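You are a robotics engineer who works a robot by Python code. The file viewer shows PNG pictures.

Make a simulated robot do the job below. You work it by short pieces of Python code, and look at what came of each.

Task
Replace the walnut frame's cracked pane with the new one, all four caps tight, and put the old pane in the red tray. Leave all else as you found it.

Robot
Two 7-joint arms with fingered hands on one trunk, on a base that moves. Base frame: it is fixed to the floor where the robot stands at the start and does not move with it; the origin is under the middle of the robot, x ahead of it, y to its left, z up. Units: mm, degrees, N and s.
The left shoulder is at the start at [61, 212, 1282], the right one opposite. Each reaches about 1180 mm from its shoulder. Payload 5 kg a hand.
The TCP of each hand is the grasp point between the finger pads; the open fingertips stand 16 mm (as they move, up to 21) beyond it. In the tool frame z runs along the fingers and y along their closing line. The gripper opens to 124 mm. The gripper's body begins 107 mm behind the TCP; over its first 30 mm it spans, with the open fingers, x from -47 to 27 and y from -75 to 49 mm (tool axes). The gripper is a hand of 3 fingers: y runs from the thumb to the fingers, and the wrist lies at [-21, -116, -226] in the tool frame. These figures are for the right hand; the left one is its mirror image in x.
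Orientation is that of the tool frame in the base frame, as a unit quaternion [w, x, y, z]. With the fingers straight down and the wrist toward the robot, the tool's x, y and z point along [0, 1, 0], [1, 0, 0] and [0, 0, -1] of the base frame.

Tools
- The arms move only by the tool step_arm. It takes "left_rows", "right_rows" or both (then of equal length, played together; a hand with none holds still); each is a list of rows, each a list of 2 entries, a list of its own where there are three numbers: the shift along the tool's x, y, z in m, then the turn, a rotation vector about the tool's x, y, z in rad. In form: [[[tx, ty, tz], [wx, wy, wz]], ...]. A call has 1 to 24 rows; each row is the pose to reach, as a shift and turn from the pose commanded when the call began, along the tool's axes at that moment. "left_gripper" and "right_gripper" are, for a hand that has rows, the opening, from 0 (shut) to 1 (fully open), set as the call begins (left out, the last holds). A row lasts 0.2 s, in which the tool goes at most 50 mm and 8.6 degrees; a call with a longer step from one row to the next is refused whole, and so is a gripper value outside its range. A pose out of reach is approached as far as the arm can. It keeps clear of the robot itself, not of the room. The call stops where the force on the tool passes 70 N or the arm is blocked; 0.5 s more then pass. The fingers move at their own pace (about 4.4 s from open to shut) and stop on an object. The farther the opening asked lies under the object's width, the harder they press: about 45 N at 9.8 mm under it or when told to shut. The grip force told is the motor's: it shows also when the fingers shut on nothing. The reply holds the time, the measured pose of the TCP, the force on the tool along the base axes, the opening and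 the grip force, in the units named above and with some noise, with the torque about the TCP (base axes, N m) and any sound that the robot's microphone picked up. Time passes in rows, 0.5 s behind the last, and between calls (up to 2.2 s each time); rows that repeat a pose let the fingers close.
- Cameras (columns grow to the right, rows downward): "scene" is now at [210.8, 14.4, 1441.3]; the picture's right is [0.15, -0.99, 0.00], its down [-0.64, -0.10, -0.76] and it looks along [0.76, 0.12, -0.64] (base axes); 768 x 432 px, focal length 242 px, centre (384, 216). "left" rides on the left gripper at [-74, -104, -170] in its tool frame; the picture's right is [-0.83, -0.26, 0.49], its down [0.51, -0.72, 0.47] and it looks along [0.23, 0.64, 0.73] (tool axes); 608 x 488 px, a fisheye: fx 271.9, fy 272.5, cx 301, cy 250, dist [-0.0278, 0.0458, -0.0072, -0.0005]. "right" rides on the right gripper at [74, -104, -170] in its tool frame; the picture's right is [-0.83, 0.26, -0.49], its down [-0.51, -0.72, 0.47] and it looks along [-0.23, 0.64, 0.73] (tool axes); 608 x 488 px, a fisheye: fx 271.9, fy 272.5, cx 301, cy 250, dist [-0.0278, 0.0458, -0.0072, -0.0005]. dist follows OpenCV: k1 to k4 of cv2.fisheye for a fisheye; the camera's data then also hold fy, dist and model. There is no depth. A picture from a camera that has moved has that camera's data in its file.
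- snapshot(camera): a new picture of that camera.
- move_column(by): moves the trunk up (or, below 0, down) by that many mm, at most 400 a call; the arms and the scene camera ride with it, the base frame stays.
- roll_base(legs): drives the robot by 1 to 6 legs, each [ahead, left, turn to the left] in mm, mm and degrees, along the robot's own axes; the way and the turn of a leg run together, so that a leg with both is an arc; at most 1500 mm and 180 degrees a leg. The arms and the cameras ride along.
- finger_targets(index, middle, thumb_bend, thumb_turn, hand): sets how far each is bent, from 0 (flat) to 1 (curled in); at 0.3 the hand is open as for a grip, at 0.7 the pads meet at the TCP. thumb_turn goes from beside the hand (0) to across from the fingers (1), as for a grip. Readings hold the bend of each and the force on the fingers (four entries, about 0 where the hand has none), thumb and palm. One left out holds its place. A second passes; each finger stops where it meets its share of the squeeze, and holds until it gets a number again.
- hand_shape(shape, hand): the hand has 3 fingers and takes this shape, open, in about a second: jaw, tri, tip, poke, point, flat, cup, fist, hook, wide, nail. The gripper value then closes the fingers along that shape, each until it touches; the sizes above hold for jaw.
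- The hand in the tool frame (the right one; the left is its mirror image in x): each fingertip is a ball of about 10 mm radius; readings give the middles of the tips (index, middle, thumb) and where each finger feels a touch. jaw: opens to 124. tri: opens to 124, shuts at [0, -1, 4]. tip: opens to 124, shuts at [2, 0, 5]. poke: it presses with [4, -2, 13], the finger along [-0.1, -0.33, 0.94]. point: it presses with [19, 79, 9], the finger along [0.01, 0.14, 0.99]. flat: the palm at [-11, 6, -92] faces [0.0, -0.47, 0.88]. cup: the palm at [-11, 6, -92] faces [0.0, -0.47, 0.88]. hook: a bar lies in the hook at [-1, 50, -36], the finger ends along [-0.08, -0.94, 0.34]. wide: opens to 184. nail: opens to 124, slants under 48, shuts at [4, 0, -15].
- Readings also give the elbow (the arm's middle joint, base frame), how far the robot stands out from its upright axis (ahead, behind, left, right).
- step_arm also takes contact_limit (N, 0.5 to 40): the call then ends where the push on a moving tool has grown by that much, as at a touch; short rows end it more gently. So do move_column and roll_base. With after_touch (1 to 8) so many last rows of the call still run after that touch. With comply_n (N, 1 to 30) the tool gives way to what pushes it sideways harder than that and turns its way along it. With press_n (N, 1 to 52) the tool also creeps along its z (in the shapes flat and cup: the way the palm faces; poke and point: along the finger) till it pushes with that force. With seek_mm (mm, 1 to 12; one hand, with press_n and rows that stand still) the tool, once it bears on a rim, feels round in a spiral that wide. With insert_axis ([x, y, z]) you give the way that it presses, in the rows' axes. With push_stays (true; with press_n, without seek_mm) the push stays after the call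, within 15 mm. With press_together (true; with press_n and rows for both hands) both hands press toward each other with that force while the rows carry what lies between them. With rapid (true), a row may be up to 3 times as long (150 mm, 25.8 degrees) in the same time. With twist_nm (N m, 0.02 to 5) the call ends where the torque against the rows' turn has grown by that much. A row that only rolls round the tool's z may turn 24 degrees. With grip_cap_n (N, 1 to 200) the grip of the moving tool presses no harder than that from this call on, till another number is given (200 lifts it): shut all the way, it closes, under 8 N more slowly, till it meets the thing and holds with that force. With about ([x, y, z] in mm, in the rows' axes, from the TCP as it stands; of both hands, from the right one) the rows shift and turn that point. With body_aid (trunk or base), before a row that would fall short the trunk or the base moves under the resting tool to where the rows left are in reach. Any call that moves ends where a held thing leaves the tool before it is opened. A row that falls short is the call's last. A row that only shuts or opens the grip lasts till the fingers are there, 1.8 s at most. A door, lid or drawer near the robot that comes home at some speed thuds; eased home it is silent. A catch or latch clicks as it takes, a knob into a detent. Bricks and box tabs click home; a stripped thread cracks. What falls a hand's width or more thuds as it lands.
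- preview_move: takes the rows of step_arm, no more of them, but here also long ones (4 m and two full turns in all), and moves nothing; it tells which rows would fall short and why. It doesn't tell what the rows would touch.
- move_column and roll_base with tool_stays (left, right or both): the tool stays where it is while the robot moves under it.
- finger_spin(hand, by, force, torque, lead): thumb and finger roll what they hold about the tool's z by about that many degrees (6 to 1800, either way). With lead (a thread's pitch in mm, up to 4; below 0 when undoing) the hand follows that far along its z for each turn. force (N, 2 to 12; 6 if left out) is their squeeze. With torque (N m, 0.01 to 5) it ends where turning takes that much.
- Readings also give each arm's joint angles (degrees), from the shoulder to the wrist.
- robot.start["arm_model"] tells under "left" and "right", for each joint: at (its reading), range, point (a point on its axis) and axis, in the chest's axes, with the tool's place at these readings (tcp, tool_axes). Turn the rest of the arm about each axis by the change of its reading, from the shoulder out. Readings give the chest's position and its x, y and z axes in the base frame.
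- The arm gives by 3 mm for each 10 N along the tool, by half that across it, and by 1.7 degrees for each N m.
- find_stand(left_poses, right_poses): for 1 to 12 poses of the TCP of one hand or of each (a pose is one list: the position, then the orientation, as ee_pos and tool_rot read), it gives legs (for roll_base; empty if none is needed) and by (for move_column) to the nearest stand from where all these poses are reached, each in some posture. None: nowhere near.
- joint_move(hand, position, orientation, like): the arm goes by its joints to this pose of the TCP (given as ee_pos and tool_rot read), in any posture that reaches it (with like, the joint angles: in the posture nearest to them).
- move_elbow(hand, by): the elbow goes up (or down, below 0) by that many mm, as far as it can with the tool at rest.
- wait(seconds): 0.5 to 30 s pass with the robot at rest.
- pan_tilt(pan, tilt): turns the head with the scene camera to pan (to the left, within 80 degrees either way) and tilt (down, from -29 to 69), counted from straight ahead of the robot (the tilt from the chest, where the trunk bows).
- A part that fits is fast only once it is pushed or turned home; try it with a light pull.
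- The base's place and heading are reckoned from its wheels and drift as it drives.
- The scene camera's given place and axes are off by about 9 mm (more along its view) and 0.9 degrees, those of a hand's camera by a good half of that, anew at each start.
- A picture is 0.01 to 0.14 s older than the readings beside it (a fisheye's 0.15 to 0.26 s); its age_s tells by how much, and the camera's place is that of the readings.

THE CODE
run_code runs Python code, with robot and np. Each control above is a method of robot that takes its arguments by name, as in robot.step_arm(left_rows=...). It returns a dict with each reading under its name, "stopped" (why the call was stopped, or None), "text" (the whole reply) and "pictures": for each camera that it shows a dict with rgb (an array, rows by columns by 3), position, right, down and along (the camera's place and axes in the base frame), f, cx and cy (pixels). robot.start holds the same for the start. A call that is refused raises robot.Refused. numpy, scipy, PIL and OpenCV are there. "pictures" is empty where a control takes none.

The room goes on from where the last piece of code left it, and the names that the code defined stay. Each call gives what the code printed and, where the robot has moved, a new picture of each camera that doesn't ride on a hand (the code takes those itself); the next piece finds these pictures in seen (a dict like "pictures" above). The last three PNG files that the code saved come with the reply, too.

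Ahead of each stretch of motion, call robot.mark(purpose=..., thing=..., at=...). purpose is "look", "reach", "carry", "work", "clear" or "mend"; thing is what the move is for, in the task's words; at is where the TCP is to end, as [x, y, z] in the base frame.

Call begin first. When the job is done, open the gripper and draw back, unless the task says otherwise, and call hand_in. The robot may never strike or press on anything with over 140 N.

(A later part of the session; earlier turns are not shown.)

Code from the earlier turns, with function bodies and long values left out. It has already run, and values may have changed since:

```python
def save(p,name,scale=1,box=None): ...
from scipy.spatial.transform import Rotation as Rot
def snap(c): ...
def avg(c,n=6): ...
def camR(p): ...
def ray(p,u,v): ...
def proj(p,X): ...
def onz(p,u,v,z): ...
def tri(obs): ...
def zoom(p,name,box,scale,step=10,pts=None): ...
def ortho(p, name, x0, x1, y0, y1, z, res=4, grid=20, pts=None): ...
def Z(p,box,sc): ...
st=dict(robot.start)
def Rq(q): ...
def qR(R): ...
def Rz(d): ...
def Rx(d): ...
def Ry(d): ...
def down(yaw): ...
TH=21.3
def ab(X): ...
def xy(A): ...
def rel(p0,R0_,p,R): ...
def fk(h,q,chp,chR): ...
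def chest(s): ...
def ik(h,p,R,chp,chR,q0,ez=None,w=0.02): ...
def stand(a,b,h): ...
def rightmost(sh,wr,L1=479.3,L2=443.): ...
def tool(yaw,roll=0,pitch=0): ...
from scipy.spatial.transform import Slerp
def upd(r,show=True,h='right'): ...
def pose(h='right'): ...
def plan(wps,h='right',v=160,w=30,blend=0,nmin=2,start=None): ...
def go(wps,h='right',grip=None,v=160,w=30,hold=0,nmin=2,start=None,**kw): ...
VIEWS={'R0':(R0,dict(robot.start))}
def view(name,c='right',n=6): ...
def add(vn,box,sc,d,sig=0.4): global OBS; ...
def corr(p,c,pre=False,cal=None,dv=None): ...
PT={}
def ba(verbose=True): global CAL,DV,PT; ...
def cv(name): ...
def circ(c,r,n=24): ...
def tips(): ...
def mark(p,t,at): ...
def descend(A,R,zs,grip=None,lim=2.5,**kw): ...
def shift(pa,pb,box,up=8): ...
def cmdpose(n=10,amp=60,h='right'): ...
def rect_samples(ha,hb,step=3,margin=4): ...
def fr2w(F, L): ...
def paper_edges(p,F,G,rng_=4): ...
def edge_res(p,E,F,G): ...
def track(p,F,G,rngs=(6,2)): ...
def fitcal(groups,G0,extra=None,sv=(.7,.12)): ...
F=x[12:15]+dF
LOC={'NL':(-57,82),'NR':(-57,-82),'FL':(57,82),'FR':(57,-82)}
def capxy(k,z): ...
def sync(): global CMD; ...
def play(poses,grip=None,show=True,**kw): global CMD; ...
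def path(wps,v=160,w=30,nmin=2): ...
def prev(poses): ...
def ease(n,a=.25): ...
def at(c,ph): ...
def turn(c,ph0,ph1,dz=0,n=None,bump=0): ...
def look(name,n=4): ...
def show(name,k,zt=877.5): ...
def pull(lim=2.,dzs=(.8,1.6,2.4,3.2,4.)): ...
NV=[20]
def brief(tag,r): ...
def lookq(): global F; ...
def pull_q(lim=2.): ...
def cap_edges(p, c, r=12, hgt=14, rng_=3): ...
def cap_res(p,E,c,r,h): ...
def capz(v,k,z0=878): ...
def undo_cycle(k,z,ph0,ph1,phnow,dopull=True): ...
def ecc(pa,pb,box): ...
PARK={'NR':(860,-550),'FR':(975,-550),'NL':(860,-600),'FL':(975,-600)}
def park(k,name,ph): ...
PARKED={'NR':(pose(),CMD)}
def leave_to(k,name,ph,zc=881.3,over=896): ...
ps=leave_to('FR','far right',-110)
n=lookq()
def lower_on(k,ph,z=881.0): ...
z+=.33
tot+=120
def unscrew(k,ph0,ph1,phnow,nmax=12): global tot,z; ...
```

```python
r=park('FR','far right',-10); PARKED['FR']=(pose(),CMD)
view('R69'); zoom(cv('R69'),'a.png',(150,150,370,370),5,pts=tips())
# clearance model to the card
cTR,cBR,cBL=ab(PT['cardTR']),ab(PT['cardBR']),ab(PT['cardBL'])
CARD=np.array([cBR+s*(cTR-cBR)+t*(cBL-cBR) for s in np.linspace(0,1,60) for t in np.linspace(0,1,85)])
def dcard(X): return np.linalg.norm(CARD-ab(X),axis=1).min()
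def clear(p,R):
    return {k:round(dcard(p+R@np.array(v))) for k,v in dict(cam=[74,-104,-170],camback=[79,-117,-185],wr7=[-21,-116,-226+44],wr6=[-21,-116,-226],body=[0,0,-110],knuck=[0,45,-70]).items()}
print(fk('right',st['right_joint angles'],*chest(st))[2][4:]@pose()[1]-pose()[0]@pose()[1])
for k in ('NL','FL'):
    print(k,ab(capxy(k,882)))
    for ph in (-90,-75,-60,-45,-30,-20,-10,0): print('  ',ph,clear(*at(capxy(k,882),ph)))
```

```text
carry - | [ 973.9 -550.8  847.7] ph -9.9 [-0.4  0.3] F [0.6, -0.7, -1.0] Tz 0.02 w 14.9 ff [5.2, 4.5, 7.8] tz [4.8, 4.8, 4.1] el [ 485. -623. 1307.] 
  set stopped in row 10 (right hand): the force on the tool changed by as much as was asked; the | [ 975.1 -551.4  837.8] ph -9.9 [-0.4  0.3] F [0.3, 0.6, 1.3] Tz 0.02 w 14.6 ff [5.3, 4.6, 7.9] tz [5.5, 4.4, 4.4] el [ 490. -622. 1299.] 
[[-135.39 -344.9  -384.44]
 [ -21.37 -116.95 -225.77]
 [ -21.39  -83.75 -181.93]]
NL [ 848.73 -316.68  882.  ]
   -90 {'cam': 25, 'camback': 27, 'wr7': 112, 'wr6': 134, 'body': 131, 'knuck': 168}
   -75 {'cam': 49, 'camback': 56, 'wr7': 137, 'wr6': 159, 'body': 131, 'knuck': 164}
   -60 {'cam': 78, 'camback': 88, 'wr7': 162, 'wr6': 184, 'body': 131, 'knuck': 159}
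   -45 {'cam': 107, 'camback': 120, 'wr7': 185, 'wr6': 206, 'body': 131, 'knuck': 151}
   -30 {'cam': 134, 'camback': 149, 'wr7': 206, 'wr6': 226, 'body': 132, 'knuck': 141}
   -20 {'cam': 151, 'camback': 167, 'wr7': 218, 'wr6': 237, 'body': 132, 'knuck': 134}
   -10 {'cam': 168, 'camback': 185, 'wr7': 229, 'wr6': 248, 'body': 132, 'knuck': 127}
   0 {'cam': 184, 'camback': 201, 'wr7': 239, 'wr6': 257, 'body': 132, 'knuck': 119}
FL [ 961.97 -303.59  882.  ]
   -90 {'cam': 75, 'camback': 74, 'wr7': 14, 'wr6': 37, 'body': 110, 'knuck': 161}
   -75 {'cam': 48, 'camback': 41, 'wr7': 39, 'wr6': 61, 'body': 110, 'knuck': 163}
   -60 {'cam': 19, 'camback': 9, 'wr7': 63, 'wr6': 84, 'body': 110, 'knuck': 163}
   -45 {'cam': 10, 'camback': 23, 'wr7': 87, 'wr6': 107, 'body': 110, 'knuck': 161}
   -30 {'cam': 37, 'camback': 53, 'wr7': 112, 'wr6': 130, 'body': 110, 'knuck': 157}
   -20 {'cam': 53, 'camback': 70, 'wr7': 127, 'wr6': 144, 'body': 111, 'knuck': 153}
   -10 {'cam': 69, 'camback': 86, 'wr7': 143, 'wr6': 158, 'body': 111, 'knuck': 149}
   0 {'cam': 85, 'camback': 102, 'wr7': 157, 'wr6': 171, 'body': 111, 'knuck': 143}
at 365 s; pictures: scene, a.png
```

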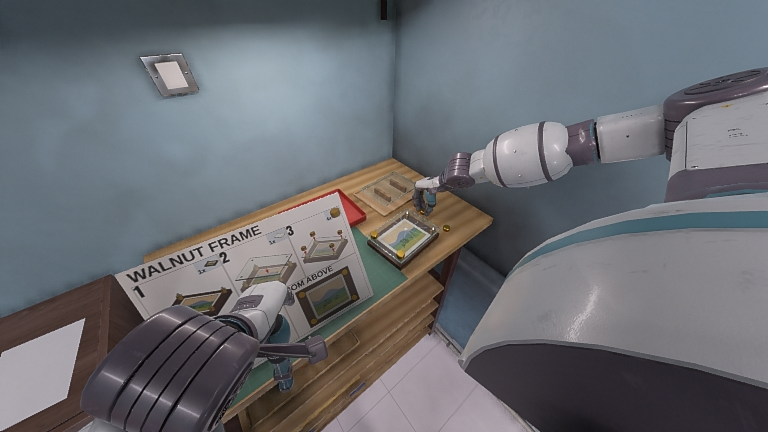

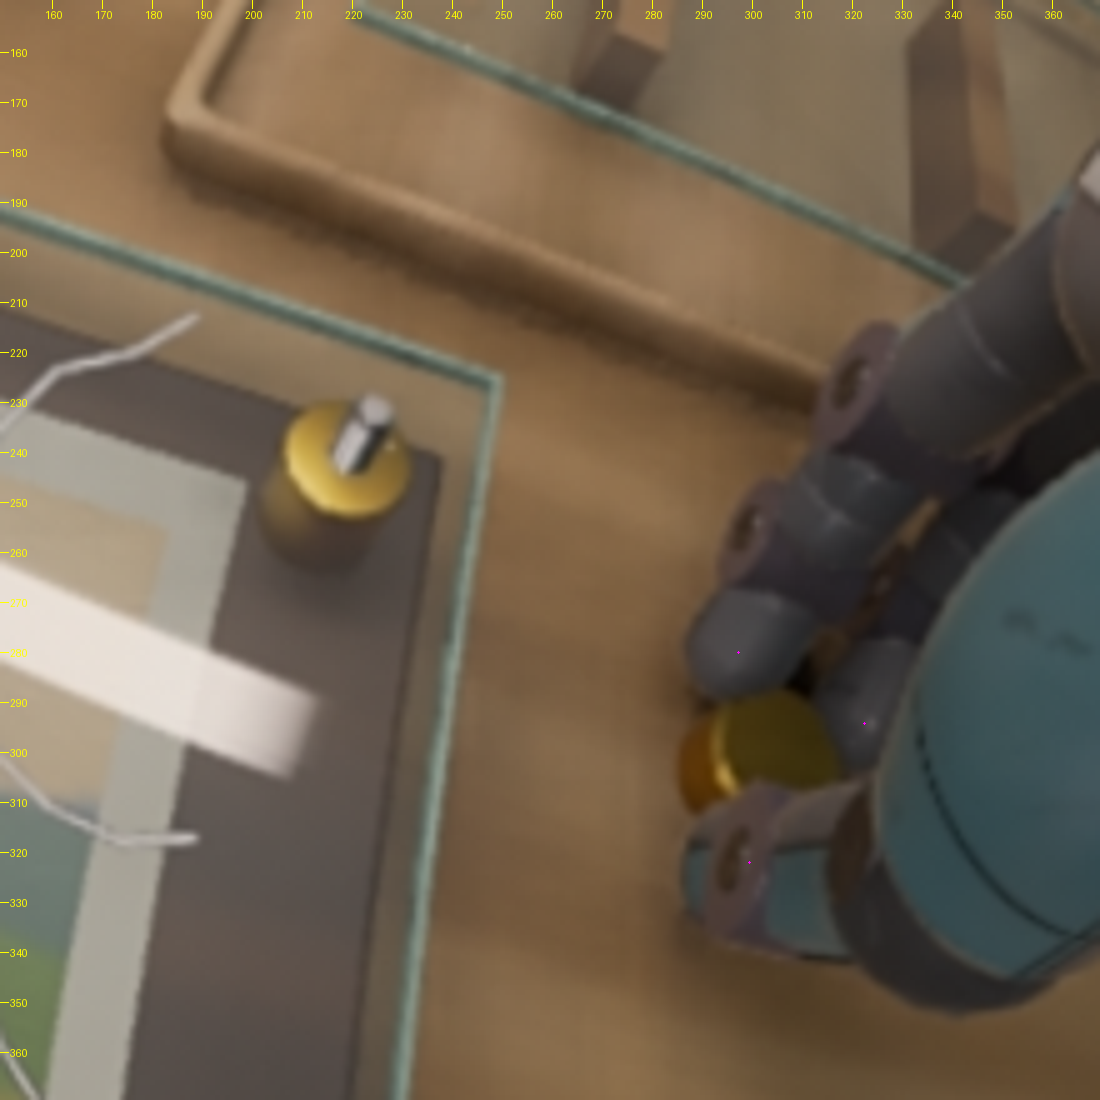

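```python
def sim(k,phs,ez):
    q=np.array(st['right_joint angles']); c=capxy(k,882)
    for s in np.linspace(0,1,6):
        p=pose()[0]*(1-s)+c*s
        q,e,o=ik('right',p,down(TH-10*(1-s)+phs[0]*s),*chest(st),q,ez=st['right_elbow'][2]*(1-s)+ez*s,w=0.02)
    out=[]
    for ph in np.arange(phs[0],phs[1]+1,5):
        q,e,o=ik('right',c,down(TH+ph),*chest(st),q,w=0.05)
        if (ph-phs[0])%15==0: print('   ',ph,q.round(),round(e,1),ab(o[3]).round())
for ez in (1330,1420,1480):
    print('FL',ez); sim('FL',(-15,105),ez)
for ez in (1330,1420):
    print('NL',ez); sim('NL',(-60,75),ez)
```

```text
FL 1330
    -15 [ -23.  102.   16.  128. -146.   56.  -85.] 0.0 [ 604. -592. 1330.]
    0 [ -15.   96.   10.  126. -143.   47. -106.] 0.0 [ 566. -607. 1303.]
    15 [  -0.   96.   -4.  123. -133.   35. -127.] 0.1 [ 556. -610. 1310.]
    30 [  -5.  109.   -8.  119. -124.   15. -140.] 0.0 [ 603. -580. 1397.]
    45 [ -13.  126.  -13.  115. -124.   -9. -140.] 0.0 [ 682. -503. 1482.]
    60 [ -18.  135.  -15.  110. -133.  -24. -140.] 0.0 [ 728. -451. 1504.]
    75 [ -22.  140.  -15.  106. -141.  -35. -141.] 0.0 [ 757. -418. 1505.]
    90 [ -26.  143.  -15.  101. -148.  -44. -145.] 0.0 [ 780. -393. 1500.]
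    105 [ -29.  146.  -13.   97. -156.  -51. -150.] 0.0 [ 799. -370. 1493.]
FL 1420
    -15 [ -16.  116.    1.  128. -150.   48.  -68.] 0.0 [ 658. -547. 1420.]
    0 [ -11.  117.   -5.  126. -156.   35.  -77.] 0.0 [ 645. -549. 1433.]
    15 [  -9.  118.  -10.  123. -161.   21.  -84.] 0.0 [ 643. -544. 1447.]
    30 [  -9.  119.  -11.  119. -164.    8.  -93.] 0.0 [ 647. -539. 1454.]
    45 [ -11.  121.  -11.  115. -164.   -5. -104.] 0.0 [ 660. -528. 1461.]
    60 [ -15.  125.  -10.  110. -164.  -18. -113.] 0.0 [ 685. -508. 1469.]
    75 [ -19.  129.   -9.  106. -164.  -30. -123.] 0.0 [ 715. -480. 1477.]
    90 [ -24.  135.   -9.  101. -164.  -40. -133.] 0.0 [ 749. -445. 1482.]
    105 [ -27.  141.  -10.   97. -164.  -49. -143.] 0.0 [ 782. -403. 1485.]
FL 1480
    -15 [ -17.  128.   -5.  128. -157.   42.  -52.] 0.0 [ 703. -488. 1480.]
    0 [ -13.  124.   -8.  126. -164.   32.  -63.] 0.0 [ 677. -512. 1471.]
    15 [ -10.  119.  -10.  123. -164.   21.  -80.] 0.0 [ 649. -538. 1454.]
    30 [  -9.  119.  -11.  119. -164.    8.  -93.] 0.0 [ 647. -539. 1454.]
    45 [ -11.  121.  -11.  115. -164.   -5. -104.] 0.0 [ 660. -528. 1461.]
    60 [ -15.  125.  -10.  110. -164.  -18. -113.] 0.0 [ 685. -508. 1469.]
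    75 [ -19.  129.   -9.  106. -164.  -30. -123.] 0.0 [ 715. -480. 1477.]
    90 [ -24.  135.   -9.  101. -164.  -40. -133.] 0.0 [ 749. -445. 1482.]
    105 [ -27.  141.  -10.   97. -164.  -49. -143.] 0.0 [ 782. -403. 1485.]
NL 1330
    -60 [ -31.  105.   21.  139. -138.   89.  -40.] 0.0 [ 628. -582. 1330.]
    -45 [ -25.   95.   16.  141. -148.   85.  -60.] 0.0 [ 564. -608. 1288.]
    -30 [   0.  105.  -16.  141. -154.   67.  -61.] 0.0 [ 579. -595. 1373.]
    -15 [   5.  112.  -25.  140. -162.   52.  -65.] 0.0 [ 582. -580. 1423.]
    0 [  18.  109.  -38.  138. -164.   40.  -81.] 0.0 [ 541. -595. 1413.]
    15 [  22.  110.  -42.  135. -164.   26.  -94.] 0.0 [ 530. -595. 1423.]
    30 [  18.  113.  -40.  131. -164.   13. -104.] 0.0 [ 542. -585. 1443.]
    45 [  11.  116.  -35.  127. -164.   -1. -113.] 0.0 [ 569. -569. 1464.]
    60 [   2.  121.  -29.  123. -164.  -13. -122.] 0.0 [ 605. -546. 1482.]
    75 [  -5.  126.  -25.  119. -164.  -24. -131.] 0.0 [ 647. -516. 1498.]
NL 1420
    -60 [ -22.  119.    5.  139. -135.   78.  -28.] 0.0 [ 686. -529. 1420.]
    -45 [ -16.  119.   -4.  141. -146.   70.  -38.] 0.0 [ 666. -537. 1434.]
    -30 [ -10.  120.  -13.  141. -157.   61.  -45.] 0.0 [ 650. -537. 1456.]
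    -15 [   1.  115.  -23.  140. -164.   51.  -60.] 0.1 [ 598. -568. 1440.]
    0 [  18.  109.  -38.  138. -164.   40.  -81.] 0.0 [ 541. -595. 1413.]
    15 [  22.  110.  -42.  135. -164.   26.  -94.] 0.0 [ 530. -595. 1423.]
    30 [  18.  113.  -40.  131. -164.   13. -104.] 0.0 [ 542. -585. 1443.]
    45 [  11.  116.  -35.  127. -164.   -1. -113.] 0.0 [ 569. -569. 1464.]
    60 [   2.  121.  -29.  123. -164.  -13. -122.] 0.0 [ 605. -546. 1482.]
    75 [  -5.  126.  -25.  119. -164.  -24. -131.] 0.0 [ 647. -516. 1498.]
at 365 s; pictures: none, as the robot has not moved
```

```python
ps=leave_to('FL','far left',-13); print(len(ps),prev(ps))
brief('over',play(ps,grip=33/124,show=False))
n=lookq(); print(capz('R'+n,'FL',876.5)); show(n,'FL',876.5); print(st['right_joint angles'])
for e in (40,60,80,100): print(e,prev(turn(capxy('FL',884),-13,e)))
save(VIEWS['L'+n][0],'l.png',2)
view('S'+n,'scene'); zoom(VIEWS['S'+n][0],'s.png',(290,140,480,300),6)
```

```text
14 every row is in reach
  over - | [ 962.7 -303.1  892.8] ph -13.4 [-0.2 -0.3] F [-1.2, -0.2, -0.3] Tz 0.02 w 31.9 ff [0.0, 0.0, 0.0] tz [] el [ 559. -608. 1248.] 
69 frame R [ 914.95 -391.45    6.7 ] 99 0.1  L [ 914.8 -391.6    6.6] 64 0.05
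[877.12  -0.11  11.81  13.93 870.15  43.  ]
[71.0, 86.8, -69.7, 128.3, -144.2, 62.8, -100.0]
40 every row is in reach
60 every row is in reach
80 every row is in reach
100 every row is in reach
at 369 s; pictures: scene, v69.png, l.png, s.png
```

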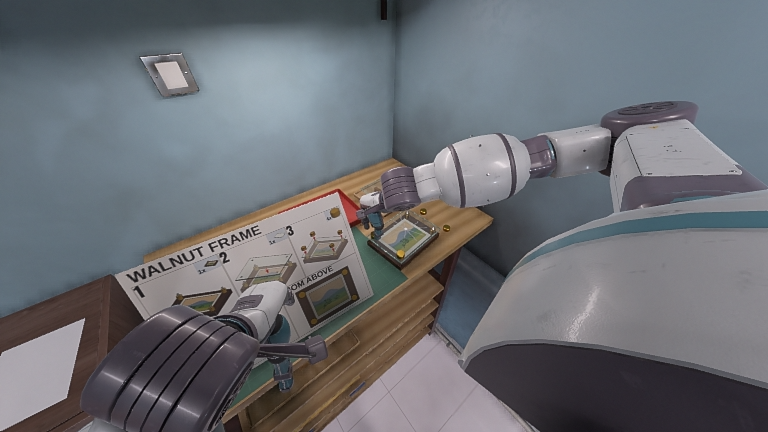

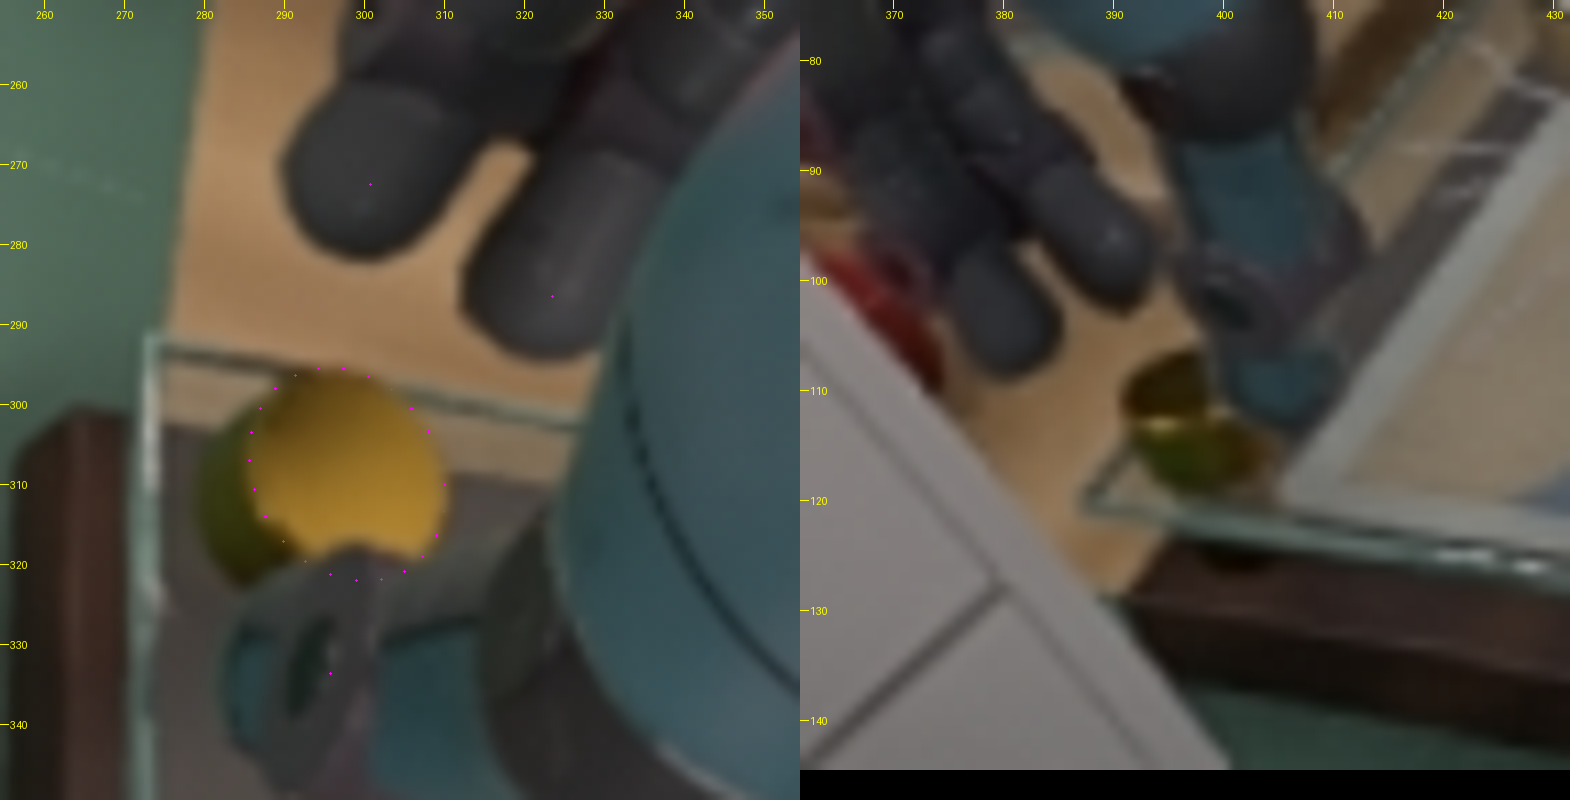

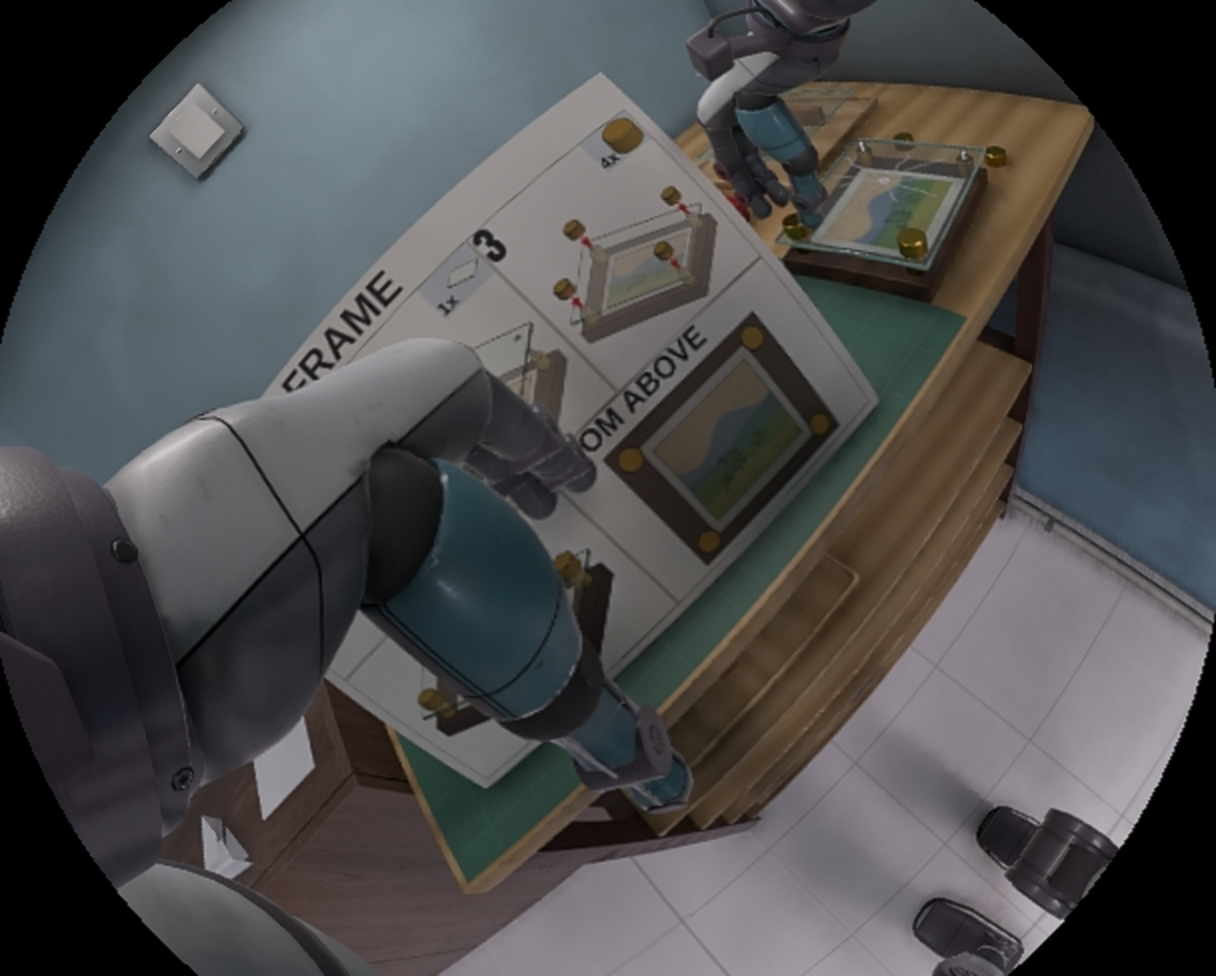

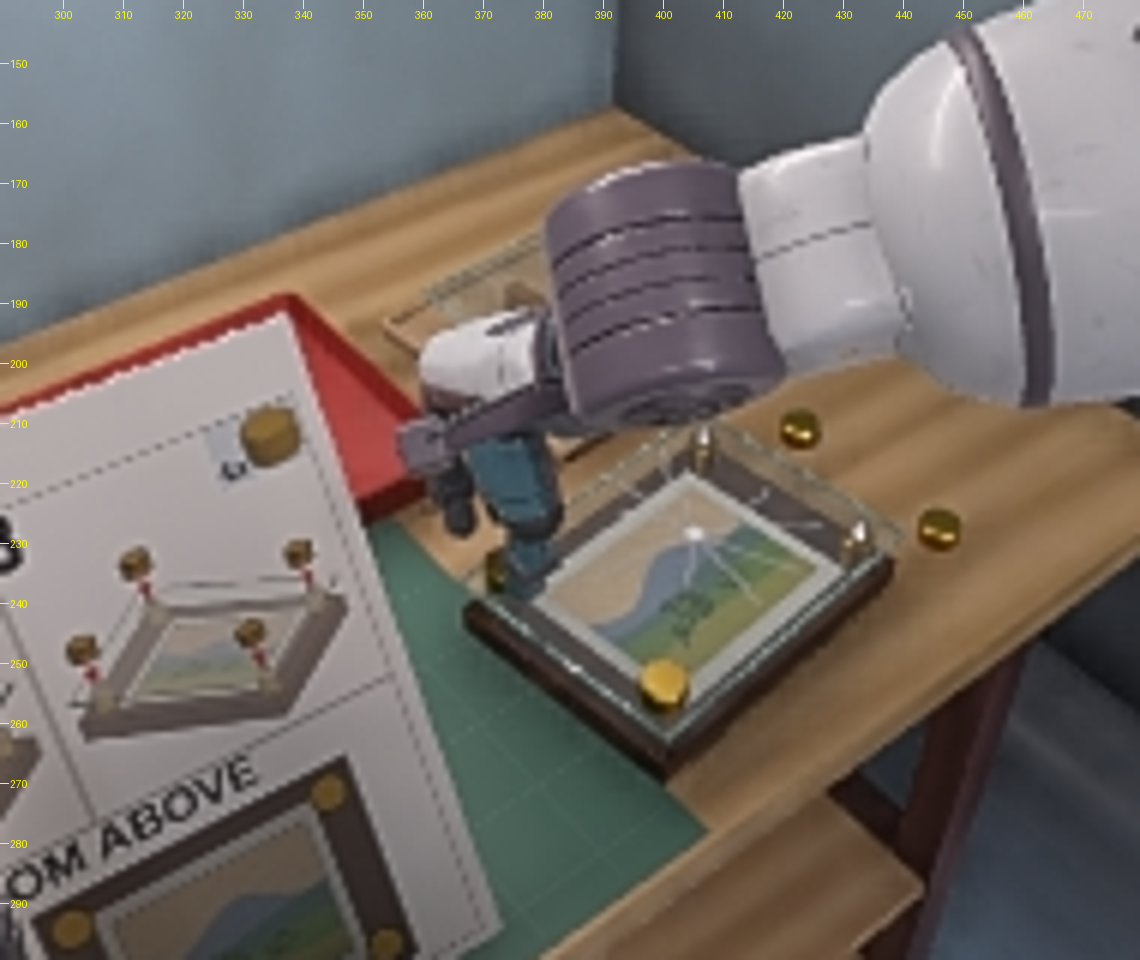

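```python
r=upd(robot.move_elbow(hand='right',by=160)); sync()
print(prev(turn(capxy('FL',884),-13,87)))
lower_on('FL',-13)
mark('work','far left cap',capxy('FL',886))
z=881.3; tot=0
res=undo_cycle('FL',z,-13,77,None,False); tot+=90
show(str(NV[0]),'FL'); print(st['right_joint angles'])
```

```text
stopped: None | t 372.5 | ab [ 962.6 -303.4  892.9] ypr [ 7.9 -0.2 -0.3] F [0.9, -0.4, -0.9] T [-0.02, 0.03, 0.04] w 31.9 g 0.0 ff [0.0, 0.0, 0.0, 0.1, 0.1, 0.0]
   tips [[12.0, 25.4, 5.1], [-12.8, 25.5, 5.7], [-0.2, -28.3, 4.0]] q [143.7, 85.0, -145.2, 128.3, -144.3, 59.5, -95.0] elbow [ 574. -606. 1288.]
   extra {'right hand out of reach, approached as far as the arm can': 'row 1'}
every row is in reach
  down - | [ 961.2 -304.8  880.1] ph -13.2 [0.2 0.2] F [-1.1, -0.4, 0.2] Tz -0.01 w 31.9 ff [0.0, 0.0, 0.5] tz [None, None, 17.6] el [ 575. -605. 1279.] 
  turn - | [ 962.5 -305.3  880.8] ph 76.8 [ 0.2 -0.1] F [0.6, 1.0, 0.3] Tz -0.01 w 13.7 ff [7.9, 7.8, 11.7] tz [4.9, 4.0, 4.4] el [ 763. -414. 1502.] 
70 frame R [ 917.41 -390.46    8.02] 121 0.09  L [ 915.23 -390.72    6.85] 73 0.05
[-22.9, 139.9, -15.5, 104.9, -141.9, -36.5, -141.7]
at 384 s; pictures: scene, v70.png
```

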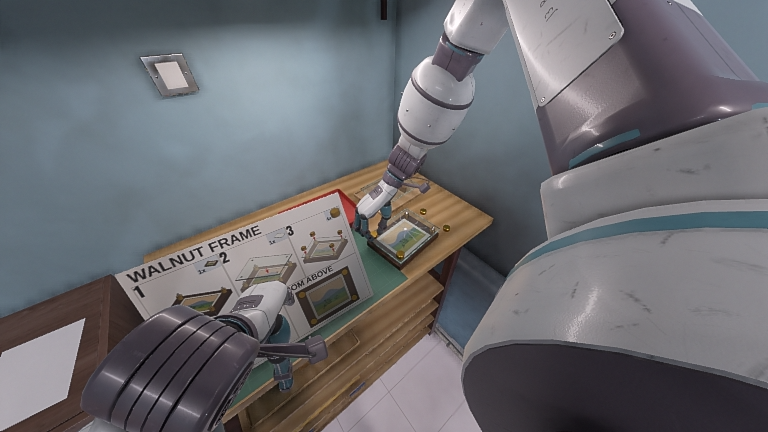

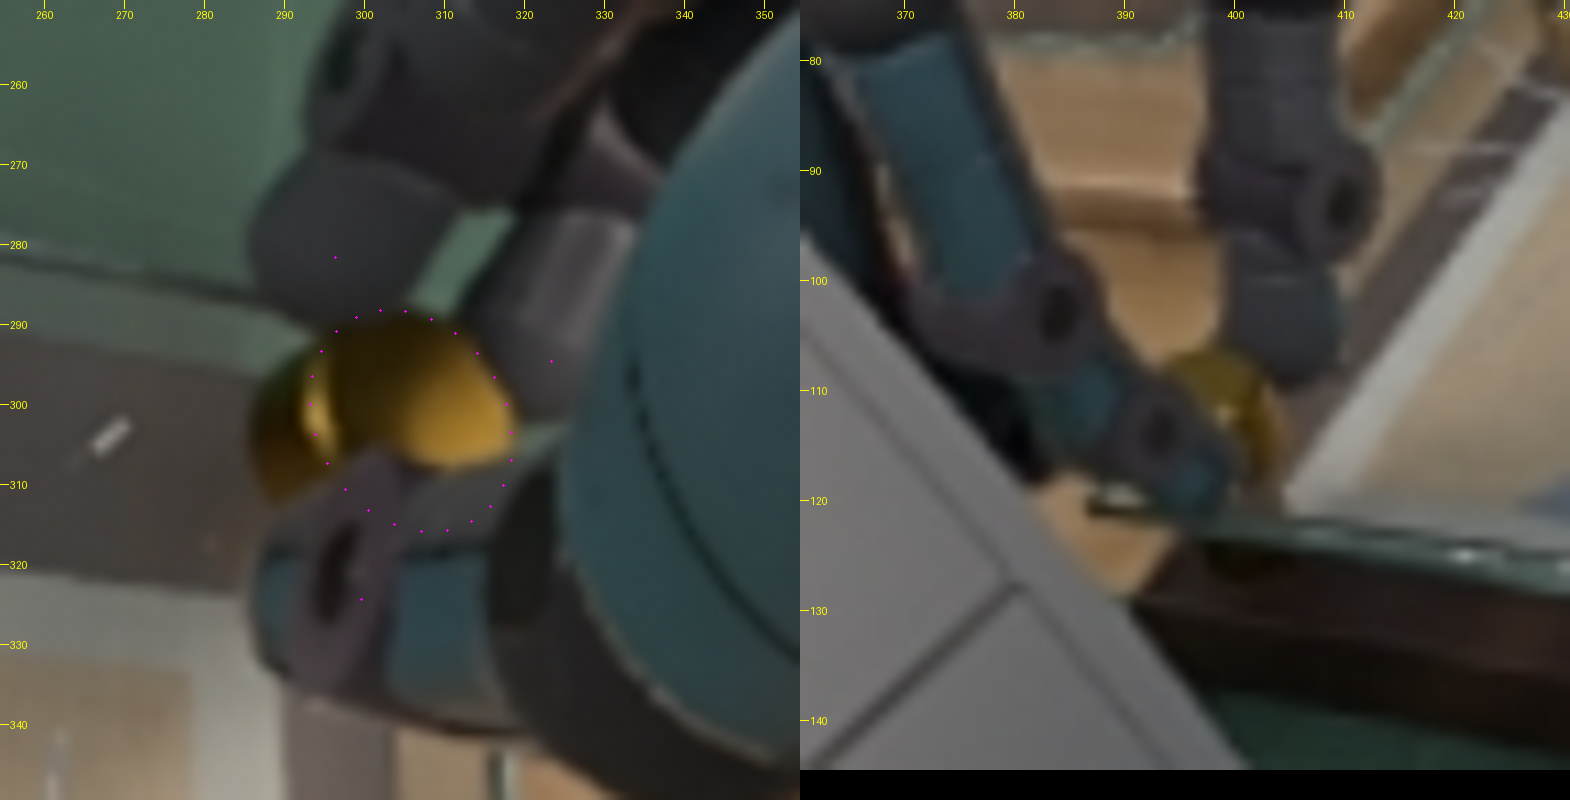

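```python
print(prev(turn(capxy('FL',882),77,-13)))
res=unscrew('FL',-13,87,77,1); print(st['right_joint angles'],st['t'])
```

```text
every row is in reach
  back - | [ 960.8 -303.3  881.7] ph -13.0 [0.  0.3] F [1.2, -0.1, 0.1] Tz -0.01 w 31.3 ff [0.0, 0.1, 0.0] tz [] el [ 600. -593. 1330.] 
71 frame R [ 914.43 -390.31    6.69] 99 0.1  L [ 915.78 -390.71    6.88] 65 0.07
   capz [877.14   0.12  11.54  14.43 869.93  44.  ]
  turn - | [ 961.6 -303.8  881.5] ph 86.6 [ 0.1 -0.2] F [1.5, 0.1, 1.4] Tz -0.03 w 14.9 ff [6.7, 7.1, 11.1] tz [4.7, 3.8, 2.8] el [ 773. -406. 1498.] 
72 frame R [ 915.47 -391.04    7.04] 148 0.14  L [ 915.49 -390.45    6.9 ] 68 0.04
== 190 on
[-24.3, 141.1, -14.5, 102.3, -148.4, -41.8, -143.0] 394.2
at 394 s; pictures: scene
```

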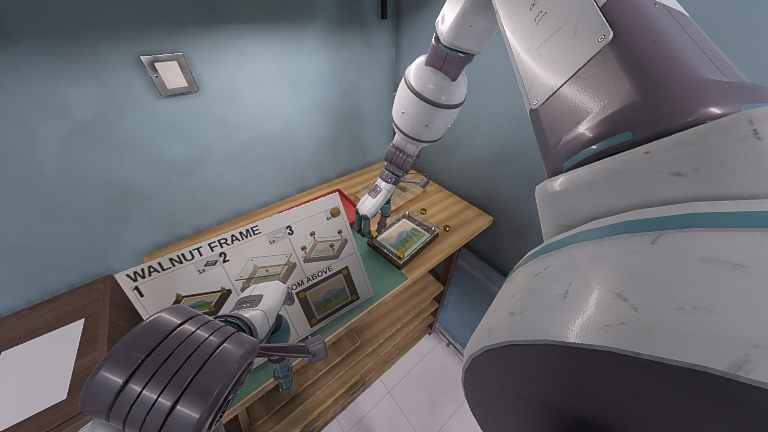

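```python
F_ORIG=np.array([904.35,-387.7,-0.3])
def cbias(k,z):
    c=capxy(k,z); d=fr2w(F_ORIG,[*LOC[k],z])-c; n=np.linalg.norm(d)
    return c+d/max(n,1e-6)*min(.7,.15*n)
def undo_cycle(k,z,ph0,ph1,phnow,dopull=True):
    c=cbias(k,z)
    if phnow is not None:
        r=play([CMD]+turn(c,phnow,ph0,n=int(np.ceil(abs(phnow-ph0)/6.2)),bump=1.5),grip=30/124,show=False)
        if r['stopped']: brief('back',r); return 'stop'
    r=play([CMD]*2+turn(c,ph0,ph1,dz=(ph1-ph0)/360*1.2),grip=0,show=False); brief('turn',r)
    if r['stopped']: return 'stop'
    if not dopull:
        lookq(); return 'on'
    r=pull_q(); brief('pull',r)
    lookq()
    return 'on' if r['stopped'] else 'free'
def unscrew(k,ph0,ph1,phnow,nmax=15):
    global z,tot
    for i in range(nmax):
        z=881.5+min(4.2,tot/360)*.9; Fb=F.copy()
        res=undo_cycle(k,z,ph0,ph1,phnow,tot+ph1-ph0>=1480); tot+=ph1-ph0; phnow=ph1
        print('==',tot,res)
        if res!='on' or np.abs(F-Fb).max()>3 or abs(st['right_torque'][2])>.12 or st['right_gripper_width']<10 or ab(st['right_elbow'])[1]<-645: break
    return res
res=unscrew('FL',-15,90,87)
show(str(NV[0]),'FL'); print(st['right_joint angles'])
```

```text
turn - | [ 962.3 -304.3  881.4] ph 89.7 [ 0.3 -0.3] F [0.6, -0.8, -0.9] Tz 0.01 w 16.6 ff [4.7, 5.1, 8.2] tz [5.0, 4.7, 2.5] el [ 778. -396. 1499.] 
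73 frame R [ 916.86 -390.26    7.97] 144 0.16  L [ 915.64 -390.4     6.89] 65 0.05
== 295 on
  turn - | [ 961.5 -304.8  882.3] ph 89.7 [ 0.1 -0.6] F [0.4, 0.3, -1.0] Tz -0.01 w 14.5 ff [5.3, 7.0, 10.5] tz [4.9, 4.5, 3.1] el [ 776. -402. 1497.] 
74 frame R [ 916.18 -390.59    7.68] 145 0.11  L [ 915.25 -390.7     7.06] 71 0.05
== 400 on
  turn - | [ 962.1 -302.7  883.4] ph 89.9 [ 0.2 -0.3] F [-0.1, 0.7, 0.4] Tz -0.01 w 14.5 ff [5.9, 3.9, 7.8] tz [5.5, 5.0, 4.8] el [ 762. -424. 1492.] 
75 frame R [ 915.98 -390.13    7.83] 140 0.21  L [ 915.04 -390.07    7.23] 70 0.04
== 505 on
  turn - | [ 960.9 -304.6  883.5] ph 90.0 [ 0.1 -0.5] F [0.2, -0.2, 0.0] Tz -0.02 w 13.6 ff [7.8, 6.1, 9.5] tz [6.7, 3.7, 3.6] el [ 777. -397. 1497.] 
76 frame R [ 917.79 -391.24    8.23] 142 0.07  L [ 914.89 -390.24    7.26] 66 0.04
== 610 on
  turn - | [ 960.4 -303.8  884. ] ph 89.8 [ 0.1 -0.5] F [0.5, -0.4, 0.6] Tz -0.02 w 16.5 ff [5.9, 7.1, 10.6] tz [5.3, 4.0, 3.5] el [ 775. -400. 1500.] 
77 frame R [ 917.54 -390.76    8.35] 140 0.1  L [ 914.08 -389.09    7.4 ] 66 0.05
== 715 on
  turn - | [ 959.7 -303.1  882.7] ph 90.0 [ 0.  -0.5] F [-0.4, 0.2, 0.8] Tz -0.02 w 16.6 ff [5.3, 6.3, 10.4] tz [4.0, 4.7, 2.9] el [ 774. -404. 1501.] 
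78 frame R [ 915.11 -389.43    7.55] 140 0.17  L [ 914.83 -389.27    7.69] 66 0.05
== 820 on
  turn - | [ 960.5 -302.1  884.6] ph 89.7 [ 0.2 -0.4] F [-0.1, 0.3, 0.7] Tz 0.0 w 15.4 ff [6.1, 7.4, 10.6] tz [5.2, 5.5, 4.0] el [ 759. -427. 1490.] 
79 frame R [ 916.36 -389.21    8.55] 143 0.08  L [ 914.59 -388.84    7.72] 68 0.04
== 925 on
  turn - | [ 960.8 -302.8  884.7] ph 89.8 [ 0.  -0.4] F [0.2, 3.0, 0.0] Tz -0.02 w 13.7 ff [6.4, 8.6, 9.5] tz [4.9, 4.9, 4.1] el [ 772. -406. 1501.] 
80 frame R [ 913.9  -388.47    8.03] 138 0.22  L [ 913.3  -389.57    7.92] 72 0.04
== 1030 on
  turn - | [ 959.5 -302.5  885.3] ph 90.0 [ 0.2 -0.4] F [0.5, 1.2, 0.2] Tz -0.06 w 17.9 ff [6.1, 7.7, 9.1] tz [5.1, 3.9, 3.7] el [ 757. -430. 1491.] 
81 frame R [ 915.21 -390.11    8.14] 135 0.19  L [ 912.53 -389.67    7.68] 69 0.05
== 1135 on
  turn - | [ 957.2 -303.7  884.8] ph 89.7 [ 0.1 -0.5] F [0.5, 0.9, -1.0] Tz -0.04 w 15.7 ff [5.9, 6.6, 10.8] tz [4.9, 3.9, 3.5] el [ 763. -418. 1498.] 
82 frame R [ 915.58 -390.74    9.37] 142 0.18  L [ 911.34 -387.71    8.04] 70 0.04
== 1240 on
  turn - | [ 956.2 -300.8  885.1] ph 89.8 [ 0.2 -0.2] F [2.3, -0.4, 0.1] Tz -0.01 w 15.0 ff [4.2, 7.0, 10.7] tz [4.7, 4.3, 4.3] el [ 768. -408. 1498.] 
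83 frame R [ 915.51 -388.18    9.44] 137 0.19  L [ 911.81 -386.11    8.75] 73 0.03
== 1345 on
  turn - | [ 955.4 -300.   885.3] ph 89.7 [ 0.3 -0.5] F [-0.8, -2.6, -0.3] Tz -0.03 w 15.6 ff [5.3, 4.7, 11.0] tz [5.0, 5.6, 3.4] el [ 755. -426. 1494.] 
84 frame R [ 915.63 -387.26   10.44] 140 0.12  L [ 911.33 -384.93    9.27] 71 0.06
== 1450 on
  turn - | [ 956.5 -297.7  886.7] ph 90.0 [ 0.5 -0.1] F [-0.1, -2.4, 0.0] Tz -0.01 w 15.3 ff [6.4, 6.2, 11.7] tz [5.1, 4.7, 3.4] el [ 774. -400. 1504.] 
  pull - | [ 955.5 -297.6  891.1] ph 90.0 [ 0.2 -0.2] F [0.2, 0.1, -1.0] Tz 0.0 w 16.5 ff [5.9, 6.7, 8.0] tz [5.0, 5.2, 3.2] el [ 772. -398. 1507.] 
85 frame R [ 914.1  -385.28    9.36] 136 0.07  L [ 911.58 -383.98    9.41] 71 0.06
== 1555 free
[-23.7, 142.2, -14.6, 103.1, -150.2, -42.9, -143.4]
at 533 s; pictures: scene, v85.png
```

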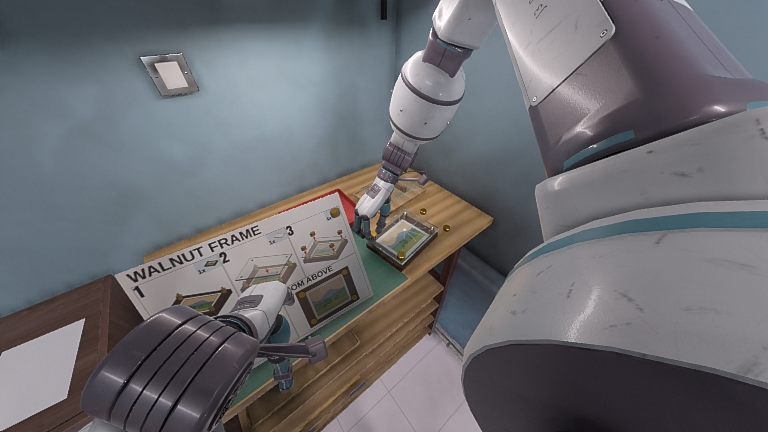

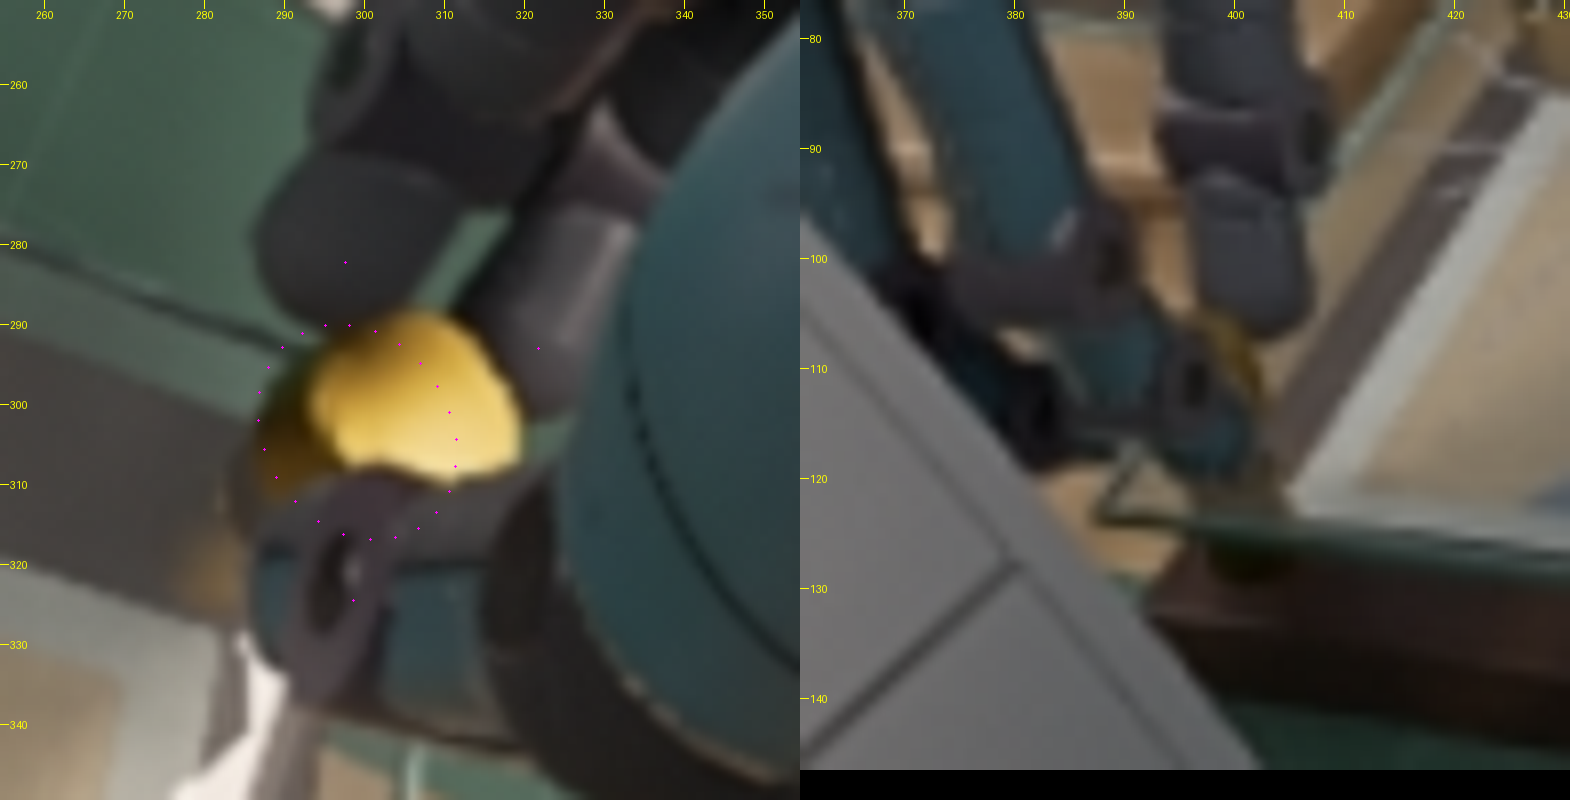

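```python
def P(a,b,z,ph): return (xy([a,b,z]),down(TH+ph))
def setdown(k,ph):
    a,b=PARK[k]
    r=play([P(a,b,z,ph) for z in (845,843,841.5,840,839,838,837,836,835,834,833)],contact_limit=2,show=False); brief('set',r)
    PARKED[k]=(pose(),CMD); return r
A=ab(CMD[0]); PARK['FL']=(975,-602)
mark('carry','far left cap',xy([975,-602,837]))
ps=path([P(A[0],A[1],904,90),P(A[0],A[1]-25,920,35),P(968,-480,922,-8),P(975,-595,885,-20),P(975,-602,848,-20)],v=170,w=38)
print(len(ps)); 
if len(ps)>24:
    ps=path([P(A[0],A[1],904,90),P(A[0],A[1]-25,920,35),P(968,-480,922,-8),P(975,-595,885,-20),P(975,-602,848,-20)],v=190,w=40); print(len(ps))
print(prev(ps[:24]))
```

```text
24
every row is in reach
at 533 s; pictures: scene
```

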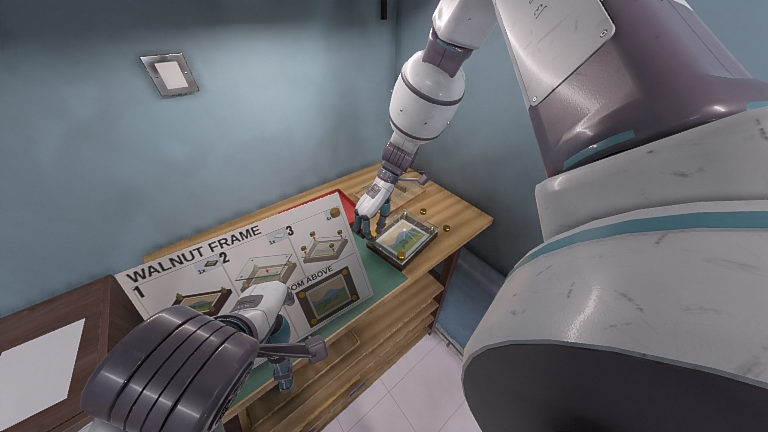

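```python
r=play(ps,show=False); brief('carry',r)
if not r['stopped'] and st['right_gripper_width']>10:
    r=setdown('FL',-20)
    view('R86'); zoom(cv('R86'),'p.png',(150,150,370,370),4,pts=tips())
    if r['stopped']:
        ps=leave_to('NL','near left',-58,over=898); print(len(ps),prev(ps),clear(*ps[-1]))
        if prev(ps).startswith('every'):
            brief('over',play(ps,grip=33/124,show=False))
            NV[0]=86; n=lookq(); show(n,'NL',876.5); print(st['right_joint angles'])
            for e in (30,45,60): print(e,prev(turn(capxy('NL',884),-58,e)))
            save(VIEWS['L'+n][0],'l.png',2)
```

```text
carry - | [ 974.9 -602.3  845.8] ph -20.3 [0.3 0.3] F [-0.2, -0.1, -0.1] Tz -0.02 w 15.3 ff [5.7, 6.8, 8.2] tz [4.9, 5.0, 3.9] el [ 526. -613. 1362.] 
  set stopped in row 9 (right hand): the force on the tool changed by as much as was asked; the  | [ 973.8 -602.4  837.7] ph -20.3 [0.3 0.3] F [0.3, 0.9, 0.2] Tz -0.06 w 16.0 ff [6.0, 7.0, 8.6] tz [5.0, 4.4, 3.0] el [ 524. -611. 1356.] 
17 every row is in reach {'cam': 96, 'camback': 107, 'wr7': 178, 'wr6': 200, 'body': 134, 'knuck': 155}
  over - | [ 840.9 -312.   896.4] ph -58.2 [ 0.1 -0.1] F [-0.3, -1.0, -0.6] Tz 0.03 w 32.4 ff [0.0, 0.0, 0.1] tz [] el [ 553. -603. 1204.] 
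87 frame R [ 912.59 -384.52    9.09] 105 0.11  L [ 910.83 -378.4     9.55] 77 0.06
[36.2, 82.6, -37.2, 141.5, -144.7, 101.7, -57.2]
30 every row is in reach
45 every row is in reach
60 every row is in reach
at 545 s; pictures: scene, p.png, v87.png, l.png
```

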